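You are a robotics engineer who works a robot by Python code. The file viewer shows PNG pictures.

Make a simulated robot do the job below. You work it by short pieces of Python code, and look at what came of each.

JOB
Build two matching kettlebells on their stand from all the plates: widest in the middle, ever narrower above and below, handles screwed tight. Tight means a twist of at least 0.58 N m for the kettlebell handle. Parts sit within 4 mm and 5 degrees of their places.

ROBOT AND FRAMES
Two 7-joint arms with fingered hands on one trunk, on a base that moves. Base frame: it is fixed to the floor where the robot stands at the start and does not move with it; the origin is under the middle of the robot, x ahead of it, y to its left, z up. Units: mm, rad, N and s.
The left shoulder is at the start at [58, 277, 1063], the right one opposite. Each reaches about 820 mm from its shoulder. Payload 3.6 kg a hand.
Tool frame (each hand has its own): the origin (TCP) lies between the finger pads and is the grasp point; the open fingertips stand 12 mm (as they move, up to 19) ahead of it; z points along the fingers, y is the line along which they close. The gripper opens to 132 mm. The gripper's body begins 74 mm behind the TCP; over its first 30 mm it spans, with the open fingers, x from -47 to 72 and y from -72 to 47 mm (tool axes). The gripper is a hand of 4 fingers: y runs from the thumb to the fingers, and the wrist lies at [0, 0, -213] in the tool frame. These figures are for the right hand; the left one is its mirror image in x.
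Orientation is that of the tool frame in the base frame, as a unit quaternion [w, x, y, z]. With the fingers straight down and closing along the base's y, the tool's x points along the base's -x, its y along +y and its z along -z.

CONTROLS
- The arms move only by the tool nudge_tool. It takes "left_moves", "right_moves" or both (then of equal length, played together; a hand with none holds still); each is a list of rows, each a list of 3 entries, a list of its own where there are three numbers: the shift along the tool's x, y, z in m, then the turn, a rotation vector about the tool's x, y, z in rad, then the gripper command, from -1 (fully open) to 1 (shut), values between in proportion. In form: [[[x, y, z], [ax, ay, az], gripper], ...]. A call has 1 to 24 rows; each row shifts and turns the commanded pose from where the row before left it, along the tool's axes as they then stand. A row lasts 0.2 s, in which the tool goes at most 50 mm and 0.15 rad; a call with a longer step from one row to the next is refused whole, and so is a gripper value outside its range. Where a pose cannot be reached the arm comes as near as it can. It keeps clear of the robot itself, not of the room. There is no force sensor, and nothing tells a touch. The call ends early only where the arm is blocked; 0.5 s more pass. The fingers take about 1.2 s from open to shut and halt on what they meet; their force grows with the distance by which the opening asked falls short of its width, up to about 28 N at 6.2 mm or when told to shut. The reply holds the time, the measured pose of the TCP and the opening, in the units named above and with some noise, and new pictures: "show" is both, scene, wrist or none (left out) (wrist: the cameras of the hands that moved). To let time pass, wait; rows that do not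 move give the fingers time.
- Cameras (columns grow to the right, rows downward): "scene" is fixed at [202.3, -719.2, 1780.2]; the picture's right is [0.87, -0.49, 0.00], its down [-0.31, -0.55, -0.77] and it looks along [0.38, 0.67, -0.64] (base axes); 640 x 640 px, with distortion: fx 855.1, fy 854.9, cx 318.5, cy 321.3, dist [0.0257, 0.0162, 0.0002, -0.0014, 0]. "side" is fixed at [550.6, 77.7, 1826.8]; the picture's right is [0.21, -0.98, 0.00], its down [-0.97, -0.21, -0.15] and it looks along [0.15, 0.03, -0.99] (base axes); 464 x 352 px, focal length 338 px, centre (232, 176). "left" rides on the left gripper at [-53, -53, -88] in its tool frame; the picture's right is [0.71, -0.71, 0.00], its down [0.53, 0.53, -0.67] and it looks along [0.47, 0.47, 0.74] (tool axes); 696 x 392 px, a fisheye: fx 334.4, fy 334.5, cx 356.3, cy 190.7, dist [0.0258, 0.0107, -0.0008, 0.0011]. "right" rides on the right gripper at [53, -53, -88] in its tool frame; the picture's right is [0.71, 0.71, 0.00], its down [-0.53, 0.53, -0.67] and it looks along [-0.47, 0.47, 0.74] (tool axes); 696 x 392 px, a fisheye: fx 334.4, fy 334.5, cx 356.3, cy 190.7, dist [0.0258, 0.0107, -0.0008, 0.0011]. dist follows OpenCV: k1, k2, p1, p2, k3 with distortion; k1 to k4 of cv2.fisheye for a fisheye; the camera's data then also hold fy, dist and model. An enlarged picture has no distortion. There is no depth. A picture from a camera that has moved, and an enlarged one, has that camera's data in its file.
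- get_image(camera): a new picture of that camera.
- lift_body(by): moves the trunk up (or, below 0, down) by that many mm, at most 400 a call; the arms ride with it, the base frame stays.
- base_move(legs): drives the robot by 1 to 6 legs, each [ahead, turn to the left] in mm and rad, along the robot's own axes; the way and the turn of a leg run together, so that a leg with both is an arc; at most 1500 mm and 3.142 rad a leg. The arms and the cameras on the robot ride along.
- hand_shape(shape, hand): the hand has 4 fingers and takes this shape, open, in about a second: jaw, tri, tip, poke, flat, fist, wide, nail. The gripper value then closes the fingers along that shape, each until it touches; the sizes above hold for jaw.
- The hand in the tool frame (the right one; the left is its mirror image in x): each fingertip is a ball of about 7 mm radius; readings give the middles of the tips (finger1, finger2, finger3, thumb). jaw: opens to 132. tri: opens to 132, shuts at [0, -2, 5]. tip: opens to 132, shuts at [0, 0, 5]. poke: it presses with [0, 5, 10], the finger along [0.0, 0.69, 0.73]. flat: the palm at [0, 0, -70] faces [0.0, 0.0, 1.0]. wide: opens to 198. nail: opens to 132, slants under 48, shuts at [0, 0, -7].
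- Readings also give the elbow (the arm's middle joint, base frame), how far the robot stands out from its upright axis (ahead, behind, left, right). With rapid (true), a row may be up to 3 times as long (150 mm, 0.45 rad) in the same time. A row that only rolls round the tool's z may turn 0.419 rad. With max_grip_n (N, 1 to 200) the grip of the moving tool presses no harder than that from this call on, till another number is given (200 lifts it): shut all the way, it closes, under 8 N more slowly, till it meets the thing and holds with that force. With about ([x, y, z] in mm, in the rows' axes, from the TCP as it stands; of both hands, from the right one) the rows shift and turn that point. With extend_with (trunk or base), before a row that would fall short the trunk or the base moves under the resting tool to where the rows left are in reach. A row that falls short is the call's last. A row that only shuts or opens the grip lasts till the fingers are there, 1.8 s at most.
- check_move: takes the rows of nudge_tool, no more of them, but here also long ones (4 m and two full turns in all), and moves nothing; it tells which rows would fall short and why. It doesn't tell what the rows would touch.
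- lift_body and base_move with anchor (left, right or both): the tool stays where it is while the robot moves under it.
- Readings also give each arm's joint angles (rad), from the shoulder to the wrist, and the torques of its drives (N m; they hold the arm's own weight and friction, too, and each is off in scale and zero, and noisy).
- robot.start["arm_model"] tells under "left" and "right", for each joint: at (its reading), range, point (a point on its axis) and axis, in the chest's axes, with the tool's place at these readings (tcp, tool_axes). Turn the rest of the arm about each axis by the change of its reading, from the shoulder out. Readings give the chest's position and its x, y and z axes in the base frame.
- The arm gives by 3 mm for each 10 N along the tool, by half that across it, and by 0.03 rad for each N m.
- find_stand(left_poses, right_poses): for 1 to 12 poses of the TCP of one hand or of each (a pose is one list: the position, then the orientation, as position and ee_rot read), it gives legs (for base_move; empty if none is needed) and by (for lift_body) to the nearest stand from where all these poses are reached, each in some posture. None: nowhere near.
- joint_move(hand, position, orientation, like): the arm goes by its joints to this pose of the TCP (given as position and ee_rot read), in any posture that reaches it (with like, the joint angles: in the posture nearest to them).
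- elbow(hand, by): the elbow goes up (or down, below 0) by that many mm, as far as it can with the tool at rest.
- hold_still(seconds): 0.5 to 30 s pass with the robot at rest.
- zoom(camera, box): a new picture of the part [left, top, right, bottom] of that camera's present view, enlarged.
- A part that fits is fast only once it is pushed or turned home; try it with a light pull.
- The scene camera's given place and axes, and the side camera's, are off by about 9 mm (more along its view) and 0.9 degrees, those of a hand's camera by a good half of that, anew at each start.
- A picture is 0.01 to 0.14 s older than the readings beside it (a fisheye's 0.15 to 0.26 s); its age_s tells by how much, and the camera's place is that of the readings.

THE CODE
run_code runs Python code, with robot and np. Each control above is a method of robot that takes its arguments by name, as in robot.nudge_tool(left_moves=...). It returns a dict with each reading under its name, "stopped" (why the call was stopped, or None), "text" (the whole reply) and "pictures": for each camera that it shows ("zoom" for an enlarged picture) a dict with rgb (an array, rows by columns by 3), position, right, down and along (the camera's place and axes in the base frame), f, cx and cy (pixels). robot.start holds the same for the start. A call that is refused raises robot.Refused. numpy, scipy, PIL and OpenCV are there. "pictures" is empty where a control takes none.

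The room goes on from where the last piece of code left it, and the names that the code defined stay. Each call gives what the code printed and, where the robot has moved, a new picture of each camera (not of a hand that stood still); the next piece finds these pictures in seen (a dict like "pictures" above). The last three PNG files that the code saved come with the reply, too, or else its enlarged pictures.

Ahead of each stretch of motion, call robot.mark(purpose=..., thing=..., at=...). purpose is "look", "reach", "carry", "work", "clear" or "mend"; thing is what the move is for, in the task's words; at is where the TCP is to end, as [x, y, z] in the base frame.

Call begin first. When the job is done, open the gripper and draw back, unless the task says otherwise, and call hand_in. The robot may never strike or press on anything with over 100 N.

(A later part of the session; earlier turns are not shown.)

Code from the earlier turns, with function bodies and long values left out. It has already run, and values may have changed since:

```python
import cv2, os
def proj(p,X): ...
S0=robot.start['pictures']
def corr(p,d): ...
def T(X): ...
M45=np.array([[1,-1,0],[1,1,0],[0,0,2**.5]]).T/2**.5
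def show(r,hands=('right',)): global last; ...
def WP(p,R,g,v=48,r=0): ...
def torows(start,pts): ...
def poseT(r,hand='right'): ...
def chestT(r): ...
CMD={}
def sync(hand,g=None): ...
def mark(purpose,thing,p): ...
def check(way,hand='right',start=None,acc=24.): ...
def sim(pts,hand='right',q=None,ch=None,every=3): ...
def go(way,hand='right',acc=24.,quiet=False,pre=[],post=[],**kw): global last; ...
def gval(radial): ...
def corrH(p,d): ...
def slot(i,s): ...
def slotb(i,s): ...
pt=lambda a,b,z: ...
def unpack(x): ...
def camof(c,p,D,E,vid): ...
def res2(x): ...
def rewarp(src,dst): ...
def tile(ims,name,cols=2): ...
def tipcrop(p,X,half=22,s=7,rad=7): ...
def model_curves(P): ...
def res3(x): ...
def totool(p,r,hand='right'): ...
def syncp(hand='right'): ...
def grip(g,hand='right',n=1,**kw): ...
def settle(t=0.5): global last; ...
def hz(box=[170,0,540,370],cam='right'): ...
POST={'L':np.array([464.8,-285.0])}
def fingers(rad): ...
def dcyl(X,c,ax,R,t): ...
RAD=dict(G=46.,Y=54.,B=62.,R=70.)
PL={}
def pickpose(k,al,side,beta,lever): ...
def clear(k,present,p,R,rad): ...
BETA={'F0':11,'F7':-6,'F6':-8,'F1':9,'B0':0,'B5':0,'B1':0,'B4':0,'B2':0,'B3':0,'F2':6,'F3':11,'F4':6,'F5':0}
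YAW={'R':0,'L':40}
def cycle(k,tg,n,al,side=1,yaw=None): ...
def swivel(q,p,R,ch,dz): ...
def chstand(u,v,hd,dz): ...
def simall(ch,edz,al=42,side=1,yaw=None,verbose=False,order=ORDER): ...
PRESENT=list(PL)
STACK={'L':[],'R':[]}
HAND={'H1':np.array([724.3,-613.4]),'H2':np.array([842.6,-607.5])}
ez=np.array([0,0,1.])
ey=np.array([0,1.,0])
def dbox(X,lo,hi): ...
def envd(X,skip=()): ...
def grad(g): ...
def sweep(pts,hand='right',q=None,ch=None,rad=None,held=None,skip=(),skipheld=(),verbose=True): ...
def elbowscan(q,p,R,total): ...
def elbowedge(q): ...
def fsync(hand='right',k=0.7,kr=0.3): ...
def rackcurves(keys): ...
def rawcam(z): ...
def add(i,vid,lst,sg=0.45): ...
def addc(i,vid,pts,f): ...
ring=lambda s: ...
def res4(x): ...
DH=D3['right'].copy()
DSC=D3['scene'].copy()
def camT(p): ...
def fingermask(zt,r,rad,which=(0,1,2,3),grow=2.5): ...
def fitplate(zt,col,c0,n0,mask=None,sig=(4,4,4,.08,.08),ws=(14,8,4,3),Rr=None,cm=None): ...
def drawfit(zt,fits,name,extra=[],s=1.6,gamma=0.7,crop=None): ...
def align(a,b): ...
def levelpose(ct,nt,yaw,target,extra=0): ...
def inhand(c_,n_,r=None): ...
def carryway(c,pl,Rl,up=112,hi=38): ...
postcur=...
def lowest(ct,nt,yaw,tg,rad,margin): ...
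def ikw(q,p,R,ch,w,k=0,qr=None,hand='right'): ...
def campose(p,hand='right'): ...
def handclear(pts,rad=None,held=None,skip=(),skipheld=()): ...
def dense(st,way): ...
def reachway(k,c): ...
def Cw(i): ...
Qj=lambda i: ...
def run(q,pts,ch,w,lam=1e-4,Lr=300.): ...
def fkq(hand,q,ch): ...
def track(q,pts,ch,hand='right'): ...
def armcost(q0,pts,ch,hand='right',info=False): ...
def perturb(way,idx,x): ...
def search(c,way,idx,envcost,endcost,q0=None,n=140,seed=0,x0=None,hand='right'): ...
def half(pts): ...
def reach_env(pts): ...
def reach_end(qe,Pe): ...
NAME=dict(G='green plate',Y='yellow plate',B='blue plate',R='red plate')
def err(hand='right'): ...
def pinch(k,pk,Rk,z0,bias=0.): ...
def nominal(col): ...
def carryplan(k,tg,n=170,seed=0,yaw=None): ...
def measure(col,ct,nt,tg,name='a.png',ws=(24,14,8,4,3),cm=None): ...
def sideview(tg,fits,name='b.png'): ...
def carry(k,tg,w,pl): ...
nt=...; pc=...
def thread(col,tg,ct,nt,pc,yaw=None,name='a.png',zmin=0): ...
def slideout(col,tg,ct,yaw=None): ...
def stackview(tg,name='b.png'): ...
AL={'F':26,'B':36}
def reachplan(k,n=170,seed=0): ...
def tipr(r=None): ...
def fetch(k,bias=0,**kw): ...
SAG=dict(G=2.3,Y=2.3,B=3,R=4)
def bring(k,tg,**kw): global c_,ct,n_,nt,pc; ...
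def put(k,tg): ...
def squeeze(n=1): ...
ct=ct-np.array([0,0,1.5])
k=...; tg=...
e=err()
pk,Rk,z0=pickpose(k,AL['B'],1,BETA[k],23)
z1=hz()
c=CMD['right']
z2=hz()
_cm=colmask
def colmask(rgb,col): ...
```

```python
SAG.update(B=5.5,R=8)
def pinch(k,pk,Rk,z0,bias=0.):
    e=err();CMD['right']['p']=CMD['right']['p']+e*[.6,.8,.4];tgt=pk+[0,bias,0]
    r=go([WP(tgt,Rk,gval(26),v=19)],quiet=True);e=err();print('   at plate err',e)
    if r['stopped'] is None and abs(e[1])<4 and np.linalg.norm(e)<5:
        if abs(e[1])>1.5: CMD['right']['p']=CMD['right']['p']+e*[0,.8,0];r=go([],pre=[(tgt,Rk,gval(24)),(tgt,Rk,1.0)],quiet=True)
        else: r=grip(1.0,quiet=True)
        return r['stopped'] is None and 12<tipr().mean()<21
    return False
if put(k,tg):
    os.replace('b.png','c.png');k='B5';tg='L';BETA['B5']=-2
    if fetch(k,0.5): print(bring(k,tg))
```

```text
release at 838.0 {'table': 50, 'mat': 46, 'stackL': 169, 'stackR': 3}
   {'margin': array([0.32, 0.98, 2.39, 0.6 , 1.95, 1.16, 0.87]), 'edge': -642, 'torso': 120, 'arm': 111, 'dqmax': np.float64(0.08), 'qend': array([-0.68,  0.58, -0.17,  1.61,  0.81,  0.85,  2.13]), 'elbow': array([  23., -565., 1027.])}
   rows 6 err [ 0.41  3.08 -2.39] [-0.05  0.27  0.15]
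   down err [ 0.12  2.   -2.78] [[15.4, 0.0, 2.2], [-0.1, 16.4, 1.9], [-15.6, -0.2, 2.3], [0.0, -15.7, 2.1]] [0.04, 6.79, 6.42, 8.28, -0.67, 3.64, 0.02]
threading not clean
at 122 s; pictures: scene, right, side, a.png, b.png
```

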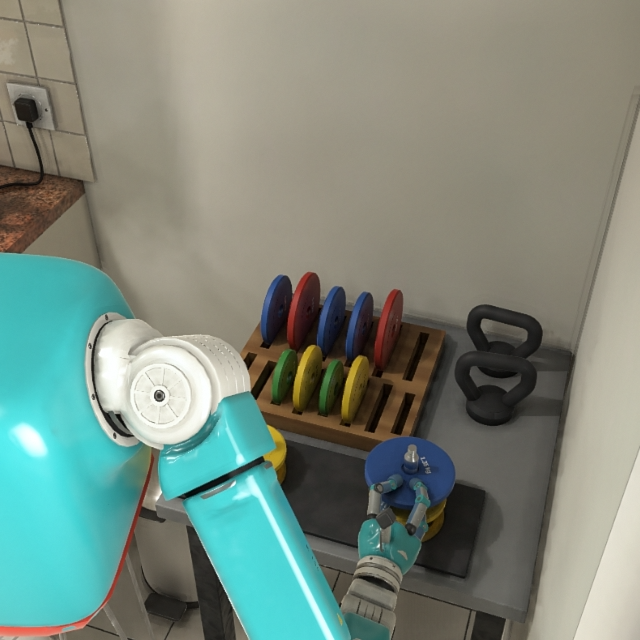

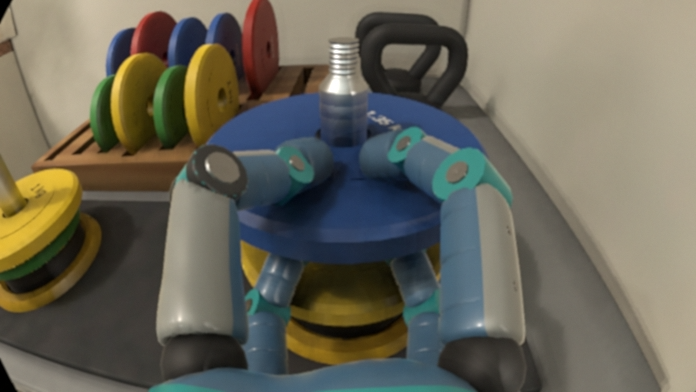

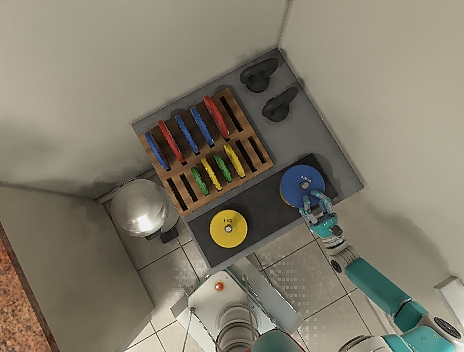

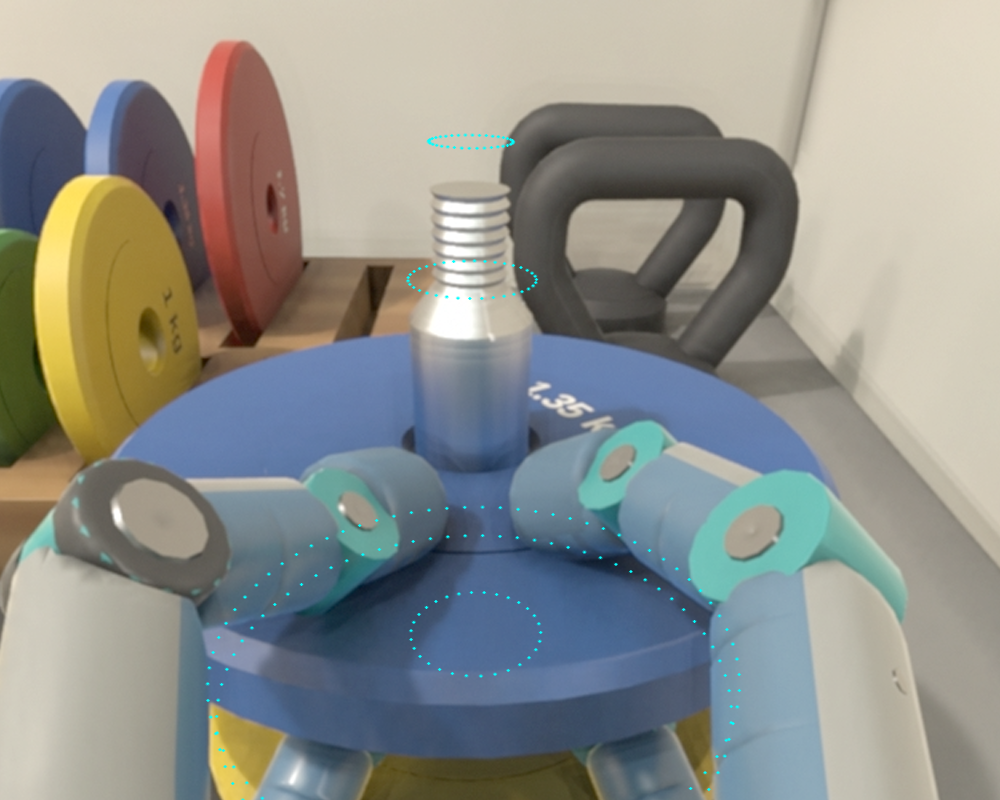

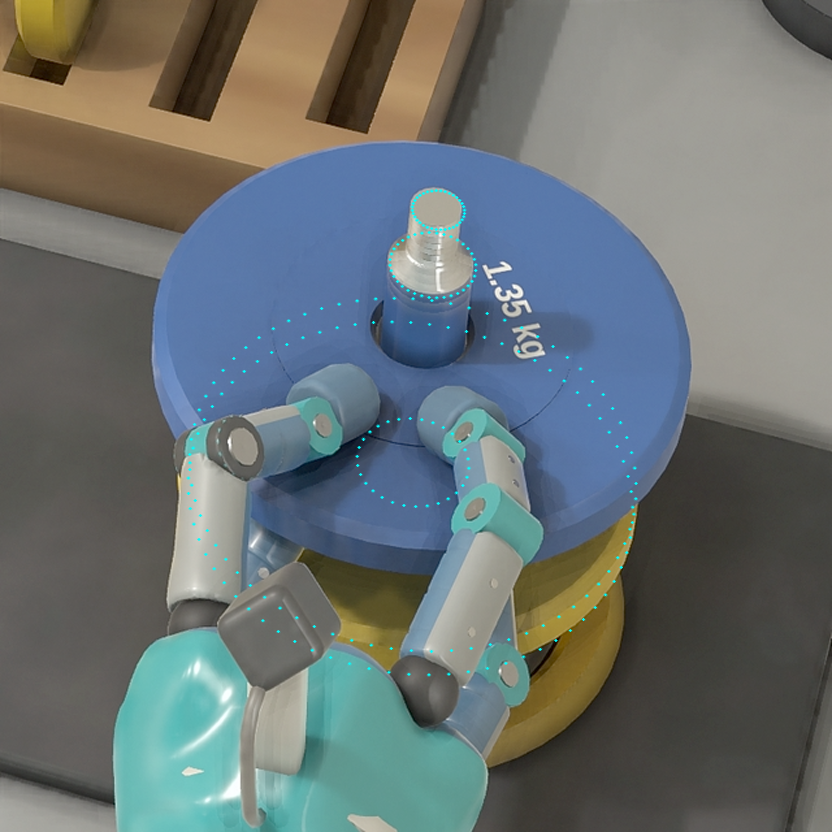

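```python
def slideout(col,tg,ct,yaw=None):
    yaw=YAW[tg] if yaw is None else yaw;c=CMD['right'];e=err();c['p']=c['p']+e*[0,0,.5];p3=c['p'].copy();y=np.radians(yaw);d=np.array([np.cos(y),np.sin(y),0]);g_=gval(23)
    below=RAD[STACK[tg][-1]] if STACK[tg] else 40;lev=(M45.T@ct)[2]-5;L=RAD[col]-lev+7;Lt=max(L,below-lev+7)+20;X,rs=fingers(23)
    def low(w):
        for dz in np.arange(-14,6.):
            o=envd(p3-d*w+[0,0,dz]+X@c['R'].T)
            if min((o[k]-rs).min() for k in('table','mat','stackL','stackR'))>=3: return dz
        return 5.
    ws=[L*.35,L*.7,L];zs=[low(w) for w in ws];zs=[max(zs[i:]) for i in range(3)];print('   slide',np.round(ws),zs);mark('clear',NAME[col],p3-d*Lt)
    r=go([WP(p3-d*w+[0,0,z_],c['R'],g_,v=17,r=4) for w,z_ in zip(ws,zs)]+[WP(p3-d*Lt+[0,0,zs[-1]+3],c['R'],gval(26),v=22)],pre=[(p3,c['R'],g_)],quiet=True)
    STACK[tg].append(col);return r['stopped'] is None
def put(k,tg):
    col=PL[k]['col'];thread(col,tg,ct,nt,pc);e=err()
    if last['stopped'] is None and -5<e[2]<3 and np.linalg.norm(e[:2])<4.5:
        ok=slideout(col,tg,ct);print('  out',ok,last['right_joint angles'],T(last['right_elbow']).round());stackview(tg);return ok
    print('threading not clean');stackview(tg);return False
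ok=slideout('B',tg,ct);stackview(tg);os.replace('b.png','c.png')
if ok:
    k='B5';tg='L';BETA['B5']=-2
    if fetch(k,0.5): print(bring(k,tg))
```

```text
slide [15. 30. 42.] [np.float64(-2.0), np.float64(-11.0), np.float64(-14.0)]
   rows 5 err [ 2.75  2.57 -0.21] [ 0.21 -0.14  0.25]
16 rows: every row is in reach
  cost 9.6 [-0.25  0.51  0.09  0.39 -0.42 -0.06  0.11 -0.29  0.38  1.31  0.05  0.02 -0.4   0.23 -0.14  0.35 -0.21 -0.41] 
   {'margin': array([0.21, 0.85, 2.02, 0.35, 2.09, 0.56, 0.87]), 'edge': -672, 'torso': 92, 'arm': 105, 'dqmax': np.float64(0.26), 'qend': array([ 0.72,  0.44, -0.54,  1.38,  0.33, -1.45,  1.63]), 'elbow': array([ 415., -408., 1044.])}
  sweep bad 0 elbow edge v -672 end elbow [ 413. -405. 1042.] jmargin 0.21 1 hand-stackR:22@0 hand-B4:25@15 hand-B5:28@15 hand-postR:33@4 hand-F4:36@10 hand-F5:54@11
   rows 16 err [2.49 2.99 0.97] [ 0.03 -0.12 -0.48]
   pre err [2.43 2.02 0.76] [0.728, 0.435, -0.529, 1.379, 0.321, -1.457, 1.627]
   rows 5 err [-0.9  -2.18 -0.35] [ 0.11  0.12 -0.38]
   at plate err [ 0.21 -2.1  -0.17]
   rows 2 err [0.71 0.4  1.95] [ 0.19 -0.1  -0.18]
   t 131.0 [17.7 15.3 14.1 16.4] 30.4 [3.1, 3.5, 1.5, 2.5]
18 rows: every row is in reach
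  cost 10.9 [-0.32 -0.34 -0.13 -0.4  -0.3   0.45  0.01 -0.29 -0.26 -1.22 -0.74 -0.45 -1.3   0.79  0.19  0.25  0.01 -0.15]
   {'margin': array([0.54, 0.77, 2.03, 0.18, 2.19, 0.48, 0.86]), 'edge': -688, 'torso': 80, 'arm': 112, 'dqmax': np.float64(0.28), 'qend': array([-0.49,  0.85, -0.52,  1.99,  0.67,  0.57,  2.14]), 'elbow': array([ 102., -615., 1043.])}
  sweep bad 0 elbow edge v -689 end elbow [ 104. -616. 1044.] jmargin 0.18 4 hand-postL:16@14 plate-B4:24@0 plate-postL:55@13 hand-B4:55@0 hand-stackL:75@14 plate-B3:78@0
   rows 18 err [ 0.03  0.17 -0.99] [-0.66  0.84 -0.11]
  tips [17.7 16.3 16.5 15.7] 29.6 [-0.517, 0.819, -0.476, 2.012, 0.607, 0.517, 2.185]
  plate [ 465.33 -283.89  913.14] normal [-0.82 -0.94] in hand [-2.01 -2.06 31.82] [0.29 3.31] (218, 0.06, array([0.2, 0.2, 0.1]), array([0.1, 0.1])) cam err [ 0.73 -0.76 -0.17]
True
at 135 s; pictures: scene, right, side, c.png, a.png, b.png
```

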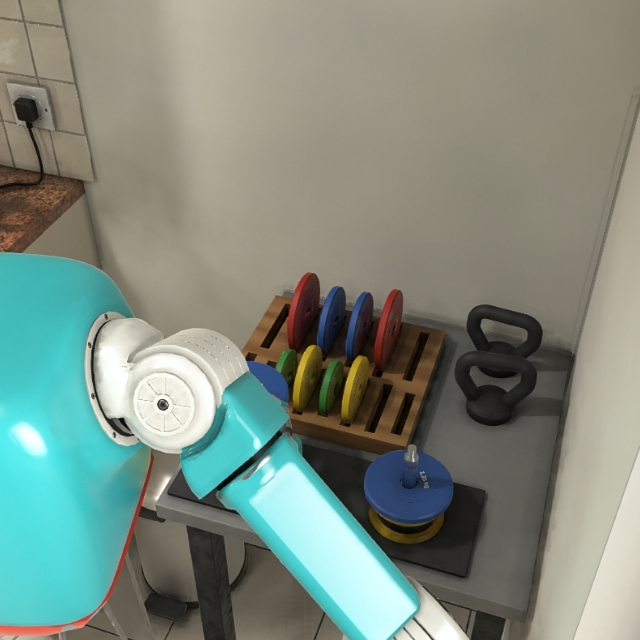

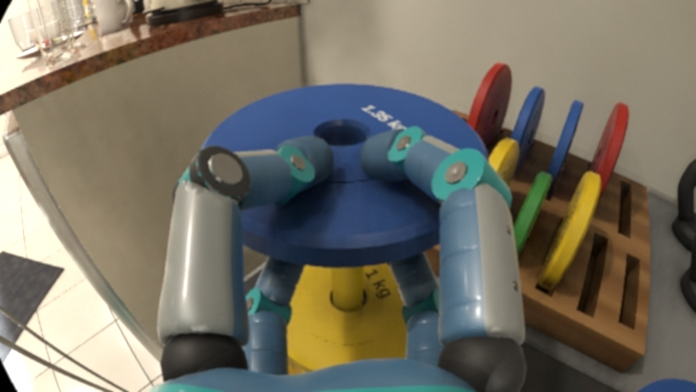

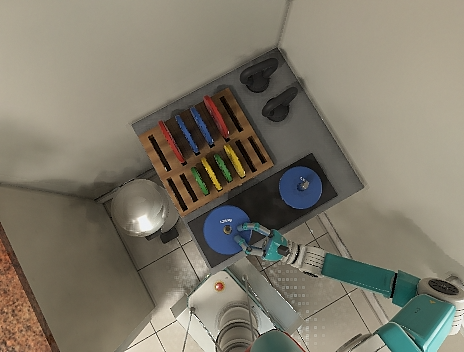

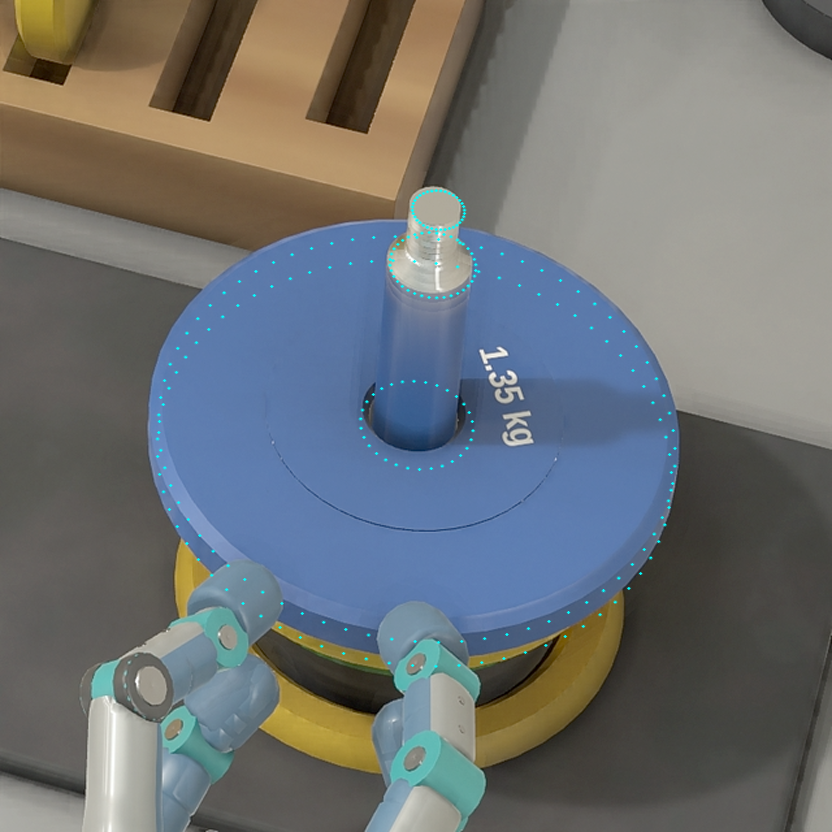

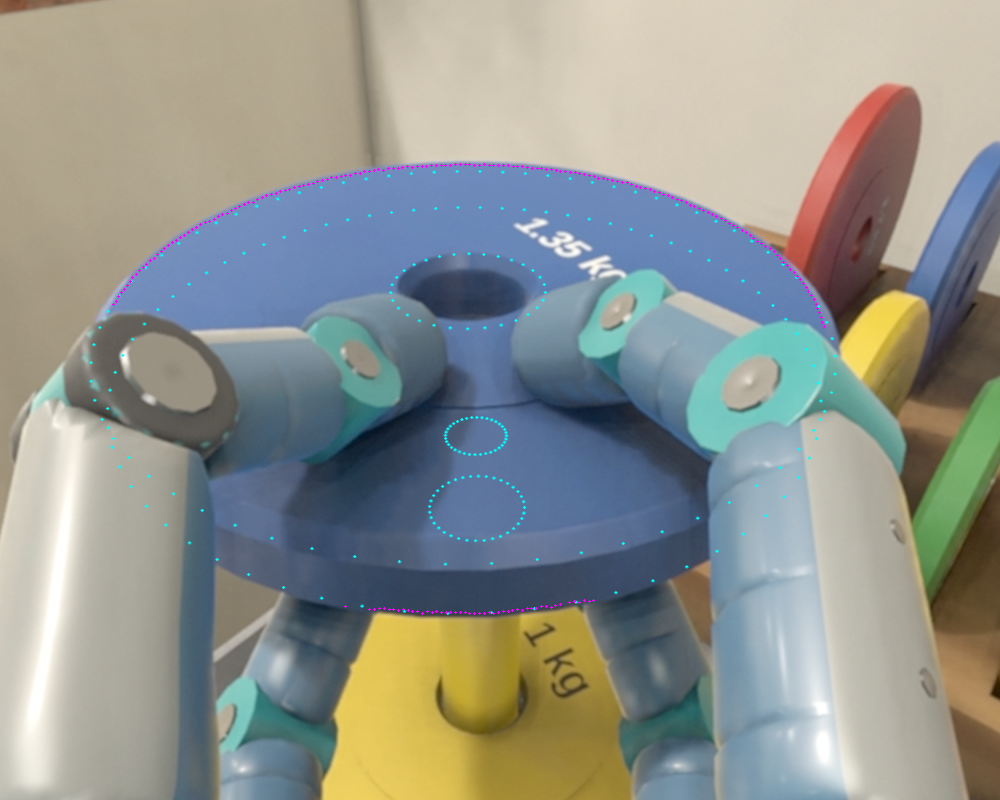

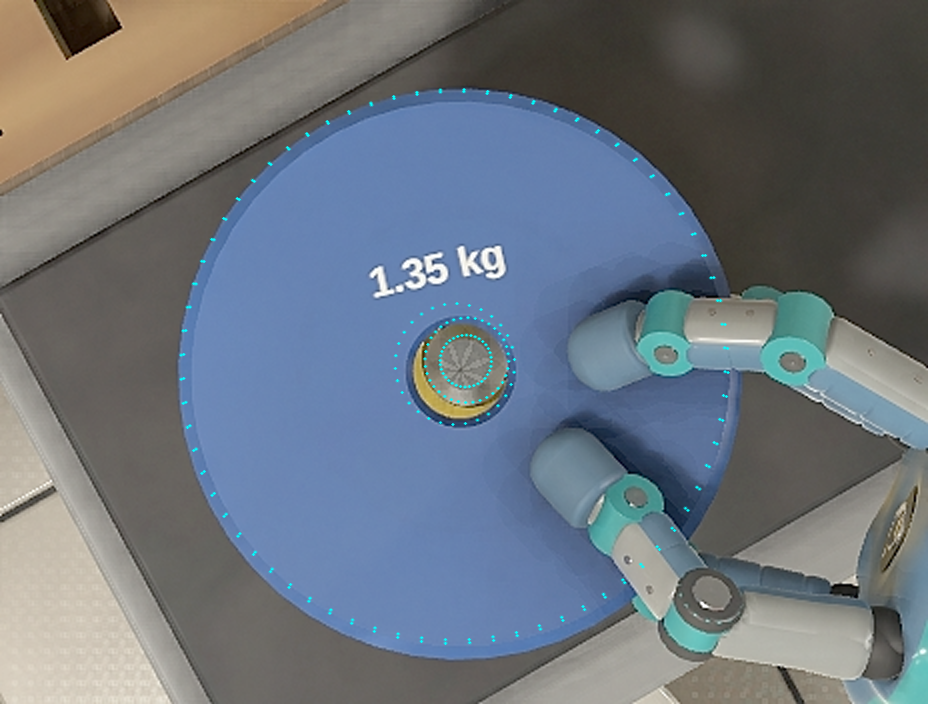

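```python
TK=15.
def envd(X,skip=()):
    o={'wall':X[:,1]+737,'back':925-X[:,0],'table':dbox(X,[362.5,-726,712],[914,-172,742.5]),'mat':dbox(X,[384,-637,742],[542,-182,750.3]),'rack':dbox(X,[567,-506,742],[859,-178,773.7])}
    for t in 'LR':
        c=POST[t];o['post'+t]=np.minimum(dcyl(X,np.r_[c,820],ez,10,104),dcyl(X,np.r_[c,880],ez,6,20))
        d=np.minimum(dcyl(X,np.r_[c,760.3],ez,40,20),dcyl(X,np.r_[c,754],ez,53,8))
        for n,cn in enumerate(STACK[t]): d=np.minimum(d,dcyl(X,np.r_[c,777.8+15*n],ez,RAD[cn]+.7,15))
        o['stack'+t]=d
    for k in PRESENT: o[k]=dcyl(X,PL[k]['c'],ey,RAD[PL[k]['col']],14)
    for k,c in HAND.items(): o[k]=dbox(X,[c[0]-22,c[1]-66,742],[c[0]+22,c[1]+66,862])
    return {k:v for k,v in o.items() if k not in skip}
def stackview(tg,name='b.png'):
    fits=[(cn,np.r_[POST[tg],777.8+15*n],ez,[]) for n,cn in enumerate(STACK[tg])][-1:]
    zt=camT(hz());drawfit(zt,fits,'a.png',postcur(tg),crop=(60,0,1060,800))
    s=camT(corr(S0['scene'],DSC));u_,v_=proj(s,np.r_[POST[tg],815]);zs=camT(corr(robot.zoom(camera='scene',box=[int(u_-70),int(v_-70),int(u_+70),int(v_+70)])['pictures']['zoom'],DSC));drawfit(zs,fits,name,postcur(tg),1.3)
stackview('R','c.png')
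ct,nt,c_,n_,pc,Rc=measure('B',ct,nt,tg,ws=(8,4,3));sideview(tg,[('B',c_,n_,[])])
```

```text
plate [ 465.82 -283.4   912.6 ] normal [-0.67 -0.77] in hand [-2.61 -2.12 32.46] [0.25 3.53] (219, 0.04, array([0.2, 0.2, 0.1]), array([0.1, 0.1])) cam err [ 0.73 -0.76 -0.17]
at 135 s; pictures: c.png, a.png, b.png
```

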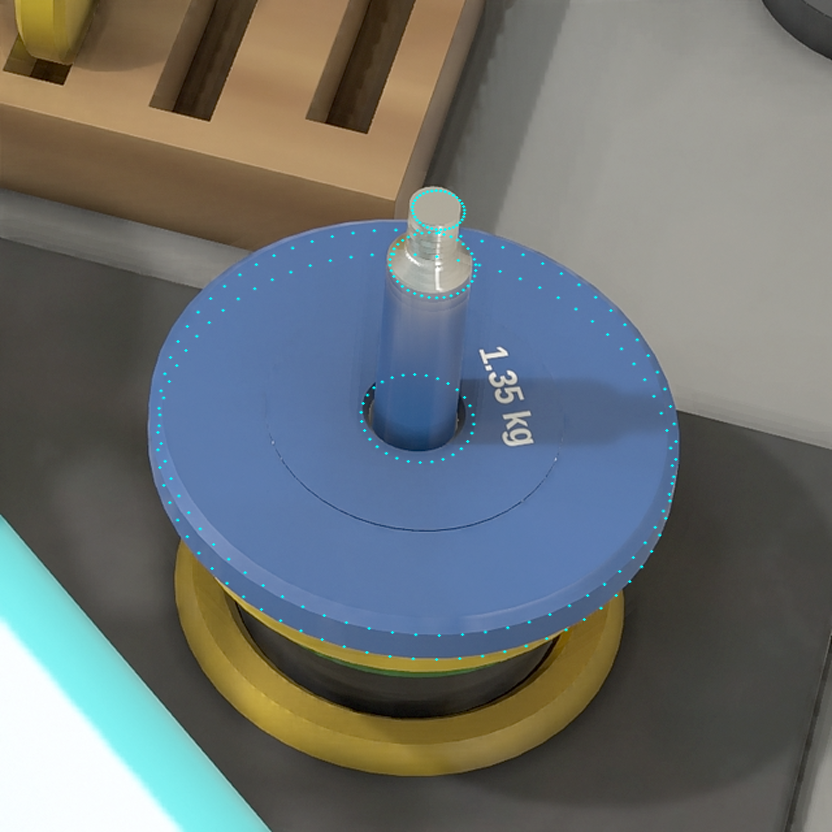

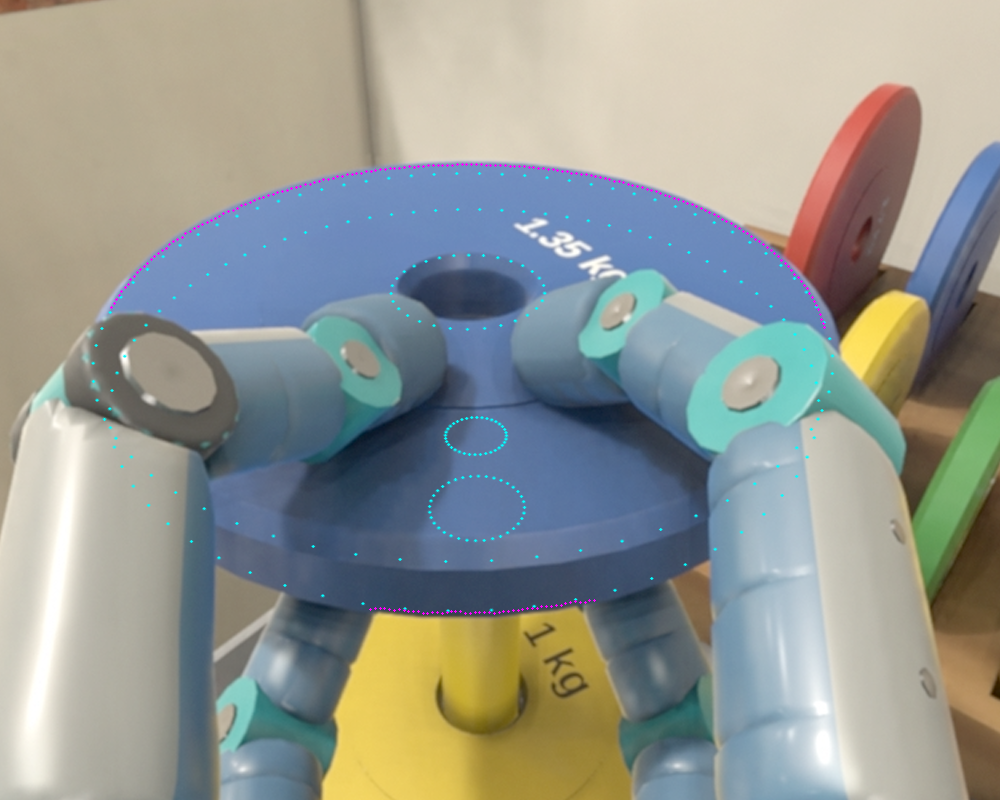

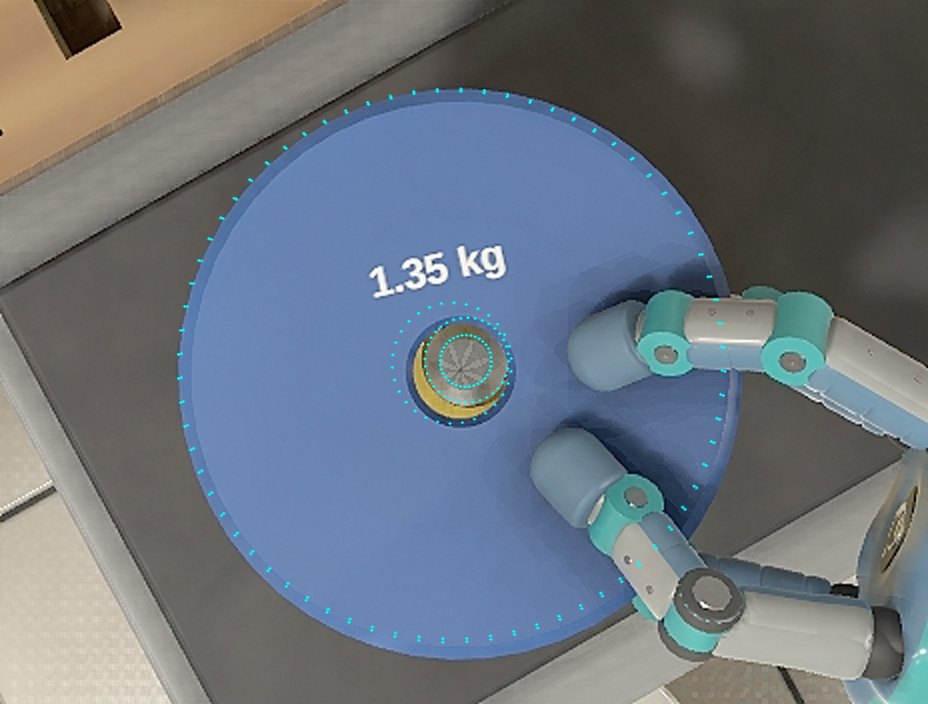

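```python
BIAS=dict(G=1.5,Y=2.0,B=2.2,R=2.0)
def unbias(col,ct): return ct+M45@np.array([.6,0,-1.])*BIAS[col]
ct=unbias('B',ct)
_measure=measure
def measure(col,ct,nt,tg,**kw):
    ct2,nt2,c_,n_,p,R=_measure(col,ct,nt,tg,**kw);ct2=unbias(col,ct2);return ct2,nt2,p+R@ct2,n_,p,R
def testlift(k):
    z1=hz();c=CMD['right'];mark('carry',NAME[PL[k]['col']],np.r_[POST[tg],850])
    r=go([WP(c['p']+[0,0,18],c['R'],1,v=12)],quiet=True);settle();print(tipr(),last['right_joint torques']);z2=hz();PL[k]['c'][2]+=18
    tile([(255*(z['rgb'][100:640]/255.)**.6).astype(np.uint8) for z in(z1,z2)],'a.png')
if put(k,tg):
    os.replace('a.png','c.png');k='B1';tg='R';BETA['B1']=0;AL['B']=27
    if fetch(k,0): testlift(k)
```

```text
release at 840.0 {'table': 47, 'mat': 44, 'stackL': 3, 'stackR': 85}
   {'margin': array([0.65, 1.15, 1.96, 0.53, 2.26, 1.33, 0.76]), 'edge': -678, 'torso': 146, 'arm': 68, 'dqmax': np.float64(0.07), 'qend': array([-0.39,  0.75, -0.61,  1.72,  0.54,  0.68,  2.24]), 'elbow': array([ 116., -591., 1014.])}
   rows 6 err [ 0.45  0.57 -1.73] [-0.21  0.38 -0.06]
   down err [ 0.29  0.49 -1.16] [[17.7, 0.4, 3.1], [-0.1, 16.3, 2.5], [-16.5, 0.3, 1.8], [-0.1, -15.7, 2.5]] [4.32, 3.91, 5.28, 8.82, -0.31, 3.78, -0.05]
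   slide [15. 31. 44.] [np.float64(-2.0), np.float64(-11.0), np.float64(-14.0)]
   rows 6 err [-1.04  0.83 -0.35] [ 0.04 -0.24 -0.07]
  out True [-0.494, 0.819, -0.637, 1.674, 0.518, 0.855, 2.255] [  93. -607. 1037.]
15 rows: every row is in reach
  cost 9.6 [ 0.54  0.67 -0.15 -0.55  0.11 -0.29  0.85  0.59 -0.9  -0.53 -0.17  0.44 -0.34 -0.02 -0.46 -0.36 -0.16  0.39] 
   {'margin': array([0.5 , 1.18, 1.96, 0.35, 1.99, 0.83, 0.8 ]), 'edge': -690, 'torso': 150, 'arm': 93, 'dqmax': np.float64(0.3), 'qend': array([ 0.6 ,  1.04, -0.61,  1.5 ,  0.87, -1.18,  1.49]), 'elbow': array([ 383., -572., 1121.])}
  sweep bad 0 elbow edge v -687 end elbow [ 382. -570. 1116.] jmargin 0.35 4 hand-stackL:16@0 hand-B1:28@14 hand-F2:31@7 hand-postL:32@3 hand-F3:47@7 hand-B2:47@14
   rows 15 err [-0.66  1.53  2.96] [0.05 0.03 0.02]
   pre err [-0.83  0.67  2.27] [0.592, 1.044, -0.597, 1.524, 0.871, -1.19, 1.499]
   rows 5 err [-0.07 -1.09  0.95] [-0.06  0.03 -0.01]
   at plate err [ 0.23 -1.12  0.47]
   rows 1 err [ 0.02 -0.38  0.95] [0.05 0.03 0.02]
   t 146.3 [18.5 14.6 13.7 17.2] 26.1 [4.9, 4.0, 4.2, 3.4]
   rows 2 err [ 0.15 -1.29 -5.75] [ 0.19  0.52 -0.11]
[12.6  9.2 10.  14.6] [21.22, 13.72, 10.73, 4.41, -1.15, 1.57, 0.05]
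at 148 s; pictures: scene, right, side, c.png, b.png, a.png
```

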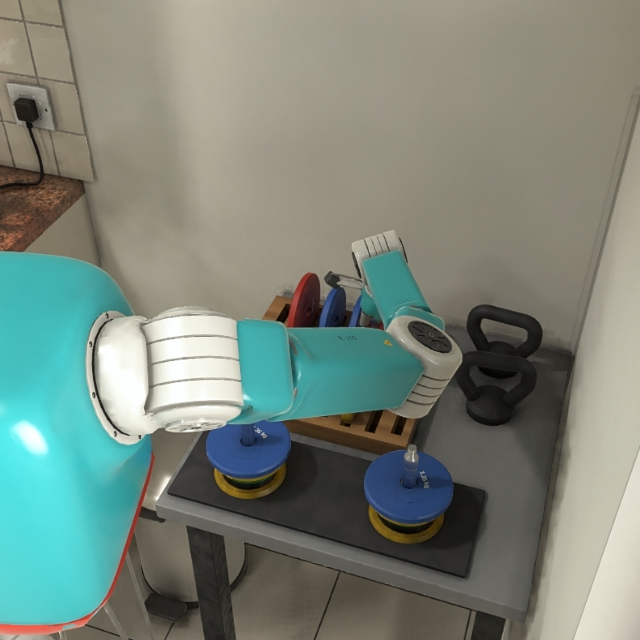

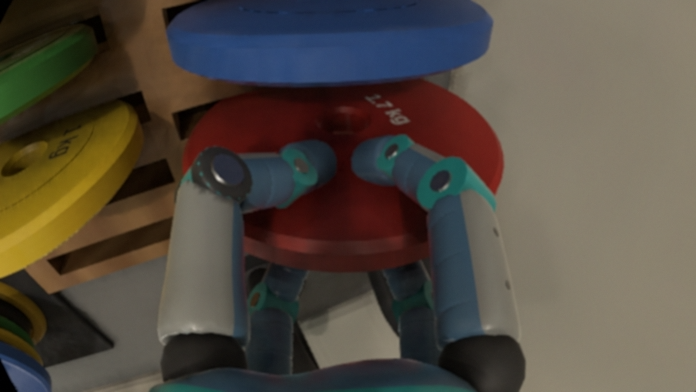

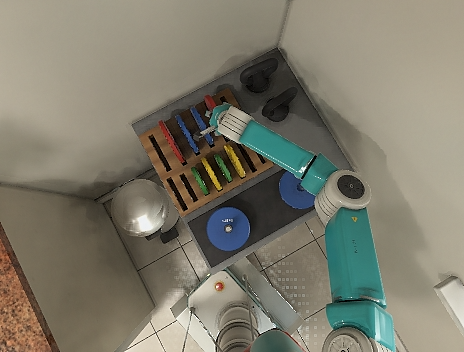

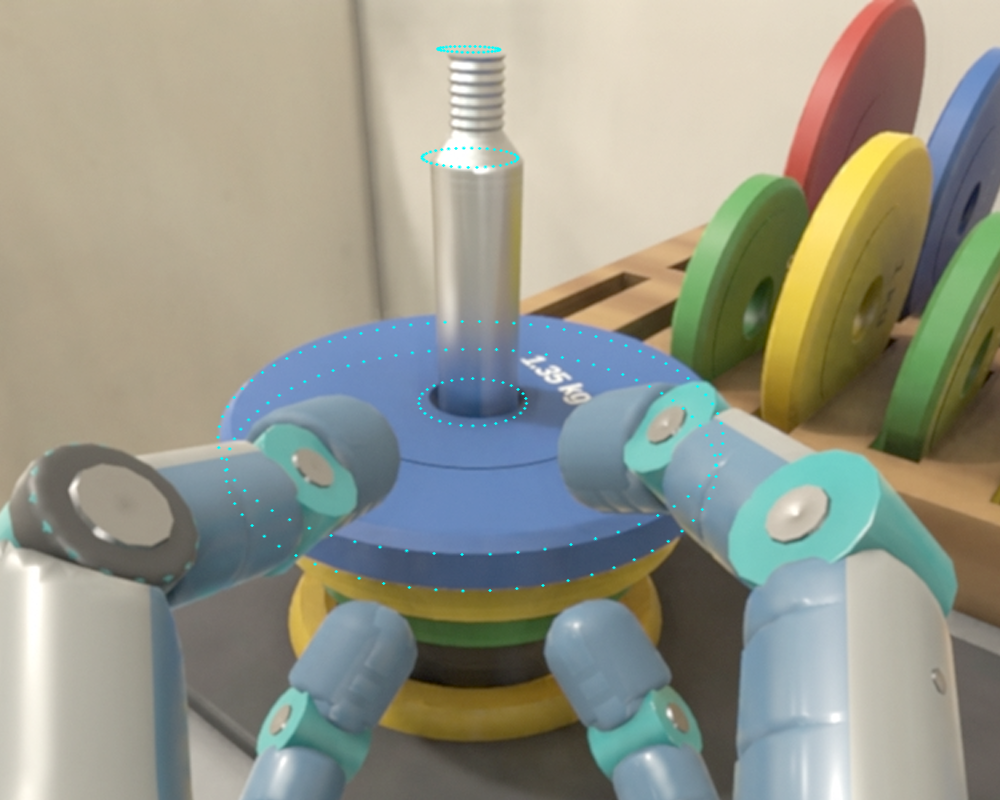

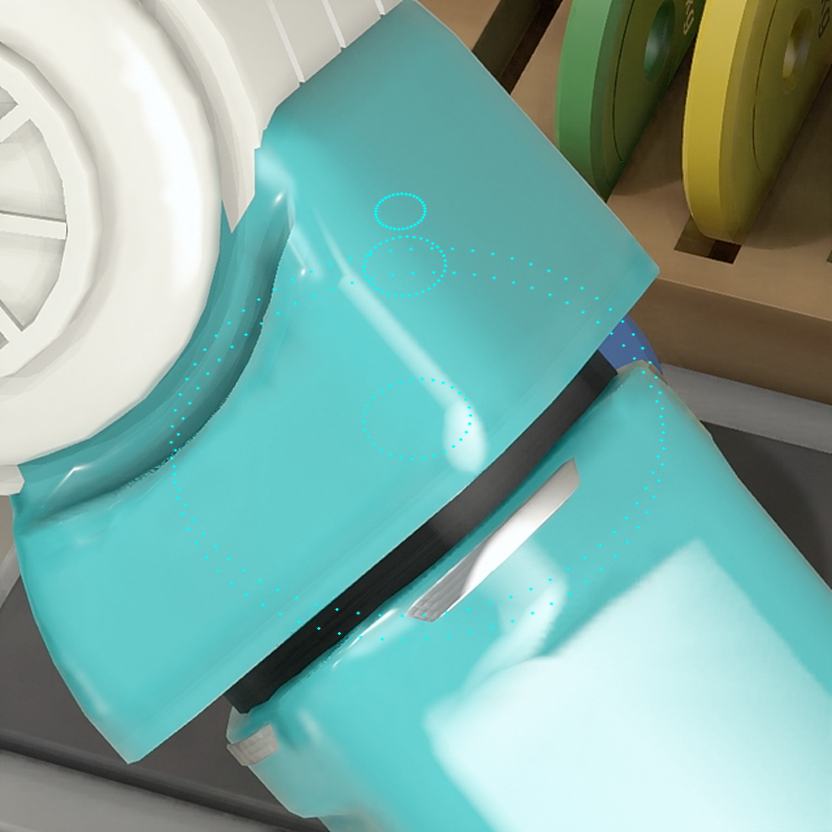

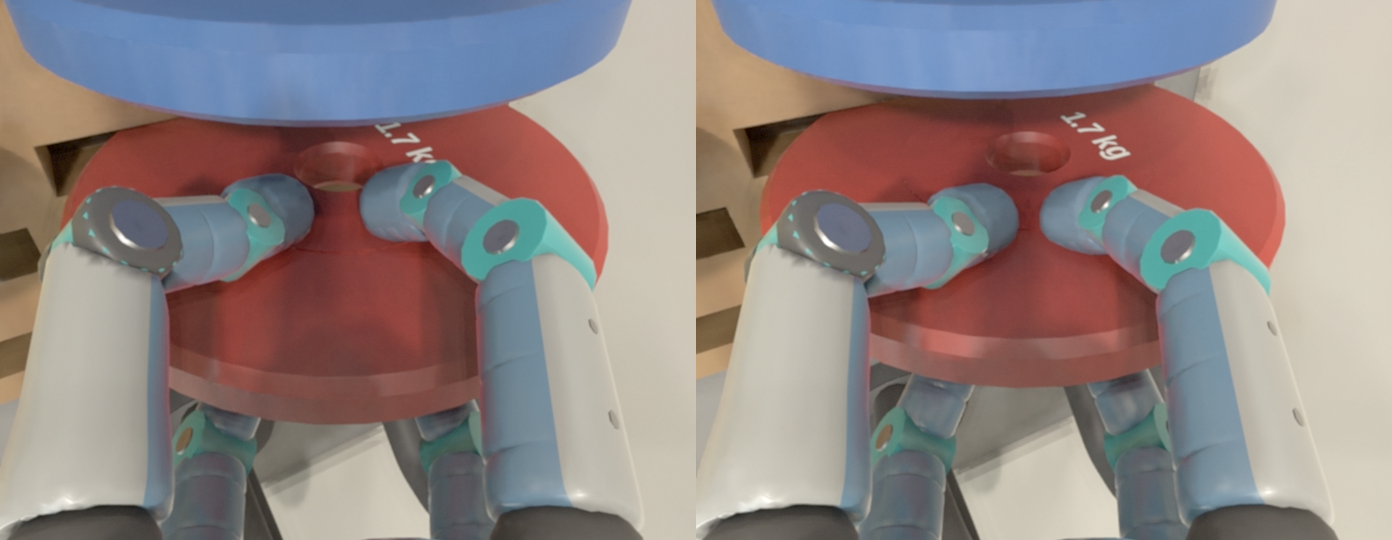

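```python
def inhandfit(col,ct,nt,ws=(24,14,8,4,3),name=None,sig=(6,6,6,.05,.05)):
    raw=robot.zoom(camera='right',box=[170,0,540,370])['pictures']['zoom'];p,R=campose(raw);zt=camT(corrH(raw,DH))
    X,rs=fingers(14);m=np.zeros(zt['rgb'].shape[:2],np.uint8)
    for f in (0,3):
        for x,rr in zip(X[21*f:21*f+21],rs[21*f:21*f+21]):
            w=p+R@x;d=(w-zt['position'])@zt['along']
            if d>8: cv2.circle(m,tuple(int(v) for v in proj(zt,w)),int((rr+3.5)*zt['f']/d),1,-1)
    m[int(.9*len(m)):]=1
    c_,n_,E,info=fitplate(zt,col,p+R@ct,R@nt,m,sig=sig,ws=ws);ct2,nt2=R.T@(c_-p),R.T@n_
    print('  centre',c_,'in hand',M45.T@ct2,np.degrees(np.arcsin((M45.T@nt2)[1:])),info[:2],'tcp z',p[2].round(1),tipr(),last['right_grip_width'],last['right_joint torques'][:2])
    if name: drawfit(zt,[(col,c_,n_,E)],name,crop=(60,150,1060,950))
    return ct2,nt2,zt
ct,nt,za=inhandfit('R',M45@np.array([0,-2,35.]),M45@np.array([1,0,0.]),name='a.png')
settle(1.0);ct,nt,zb=inhandfit('R',ct,nt,ws=(8,4,3))
print(last['right_fingertips'])
```

```text
centre [ 777.77 -420.29  821.59] in hand [ 0.9  -1.62 37.89] [1.54 0.59] (176, 0.43) tcp z 856.2 [12.6  9.2 10.  14.6] 22.7 [21.22, 13.72]
  centre [ 777.82 -420.22  821.64] in hand [ 0.92 -1.79 37.97] [1.6  0.57] (177, 0.43) tcp z 856.5 [12.6  9.2 10.  14.6] 22.7 [20.6, 12.91]
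[[12.6, 0.1, 4.4], [-0.1, 9.2, 1.7], [-10.0, 0.2, 3.4], [0.3, -14.6, 1.5]]
at 149 s; pictures: scene, side, a.png
```

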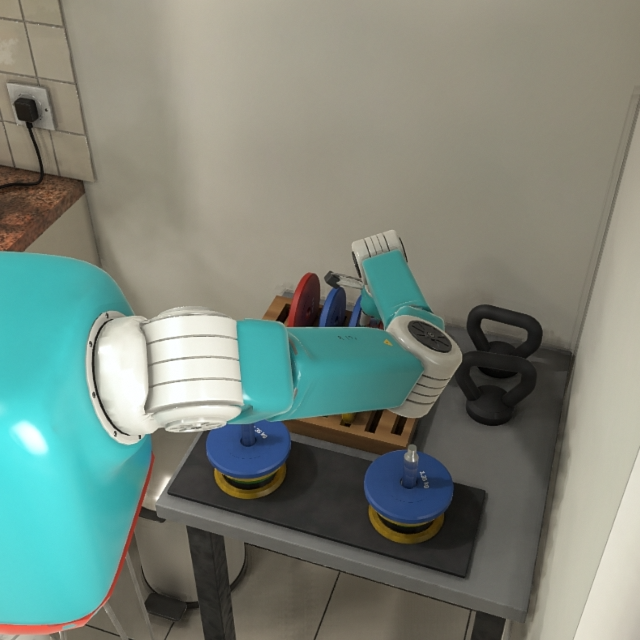

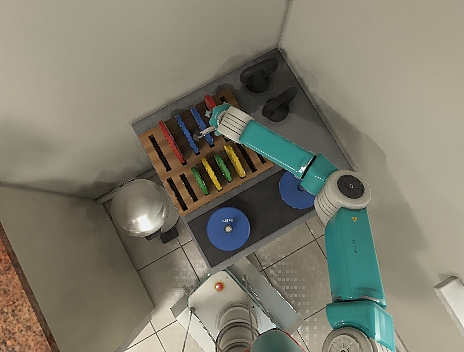

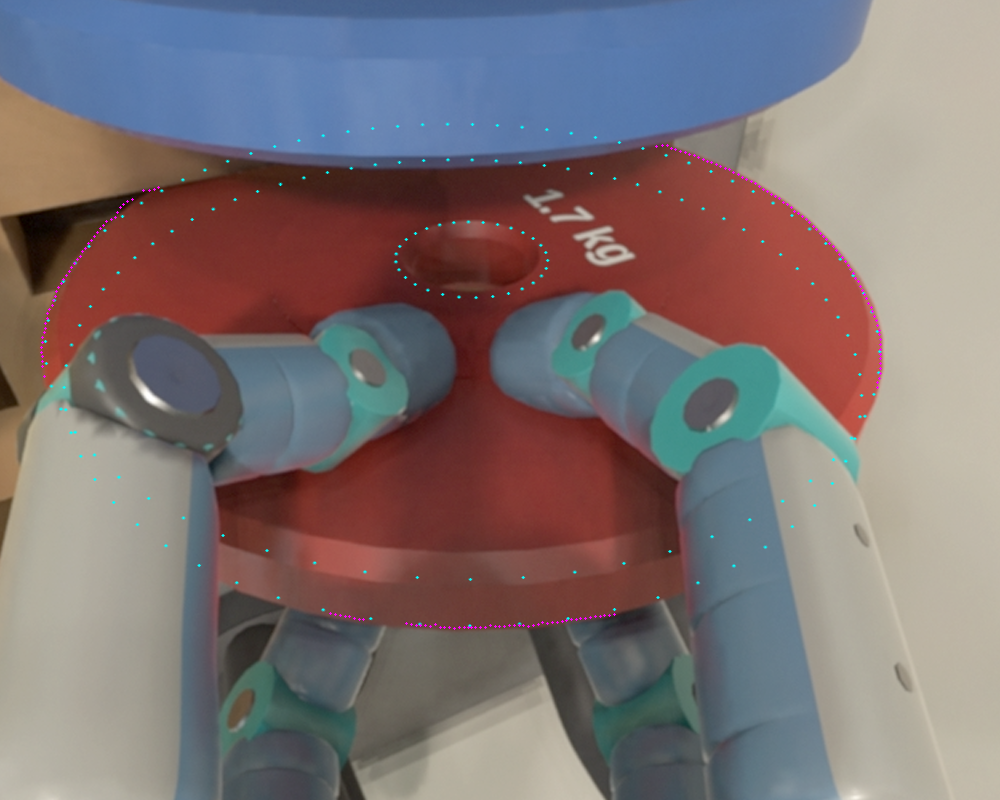

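```python
import inspect
print(SAG,BETA,AL,YAW)
a_=inhandfit('R',M45@np.array([0.9,-1.8,38]),M45@np.array([1.,0,0]),name='a.png')
```

```text
{'G': 2.3, 'Y': 2.3, 'B': 5.5, 'R': 8} {'F0': 11, 'F7': -6, 'F6': -8, 'F1': 9, 'B0': 2, 'B5': -2, 'B1': 0, 'B4': 0, 'B2': 0, 'B3': 0, 'F2': 6, 'F3': 11, 'F4': 6, 'F5': 0} {'F': 26, 'B': 27} {'R': 0, 'L': 40}
  centre [ 777.7  -420.23  821.66] in hand [ 0.91 -1.89 37.91] [1.49 0.64] (175, 0.44) tcp z 856.5 [12.6  9.2 10.  14.6] 22.7 [20.6, 12.91]
at 149 s; pictures: a.png
```

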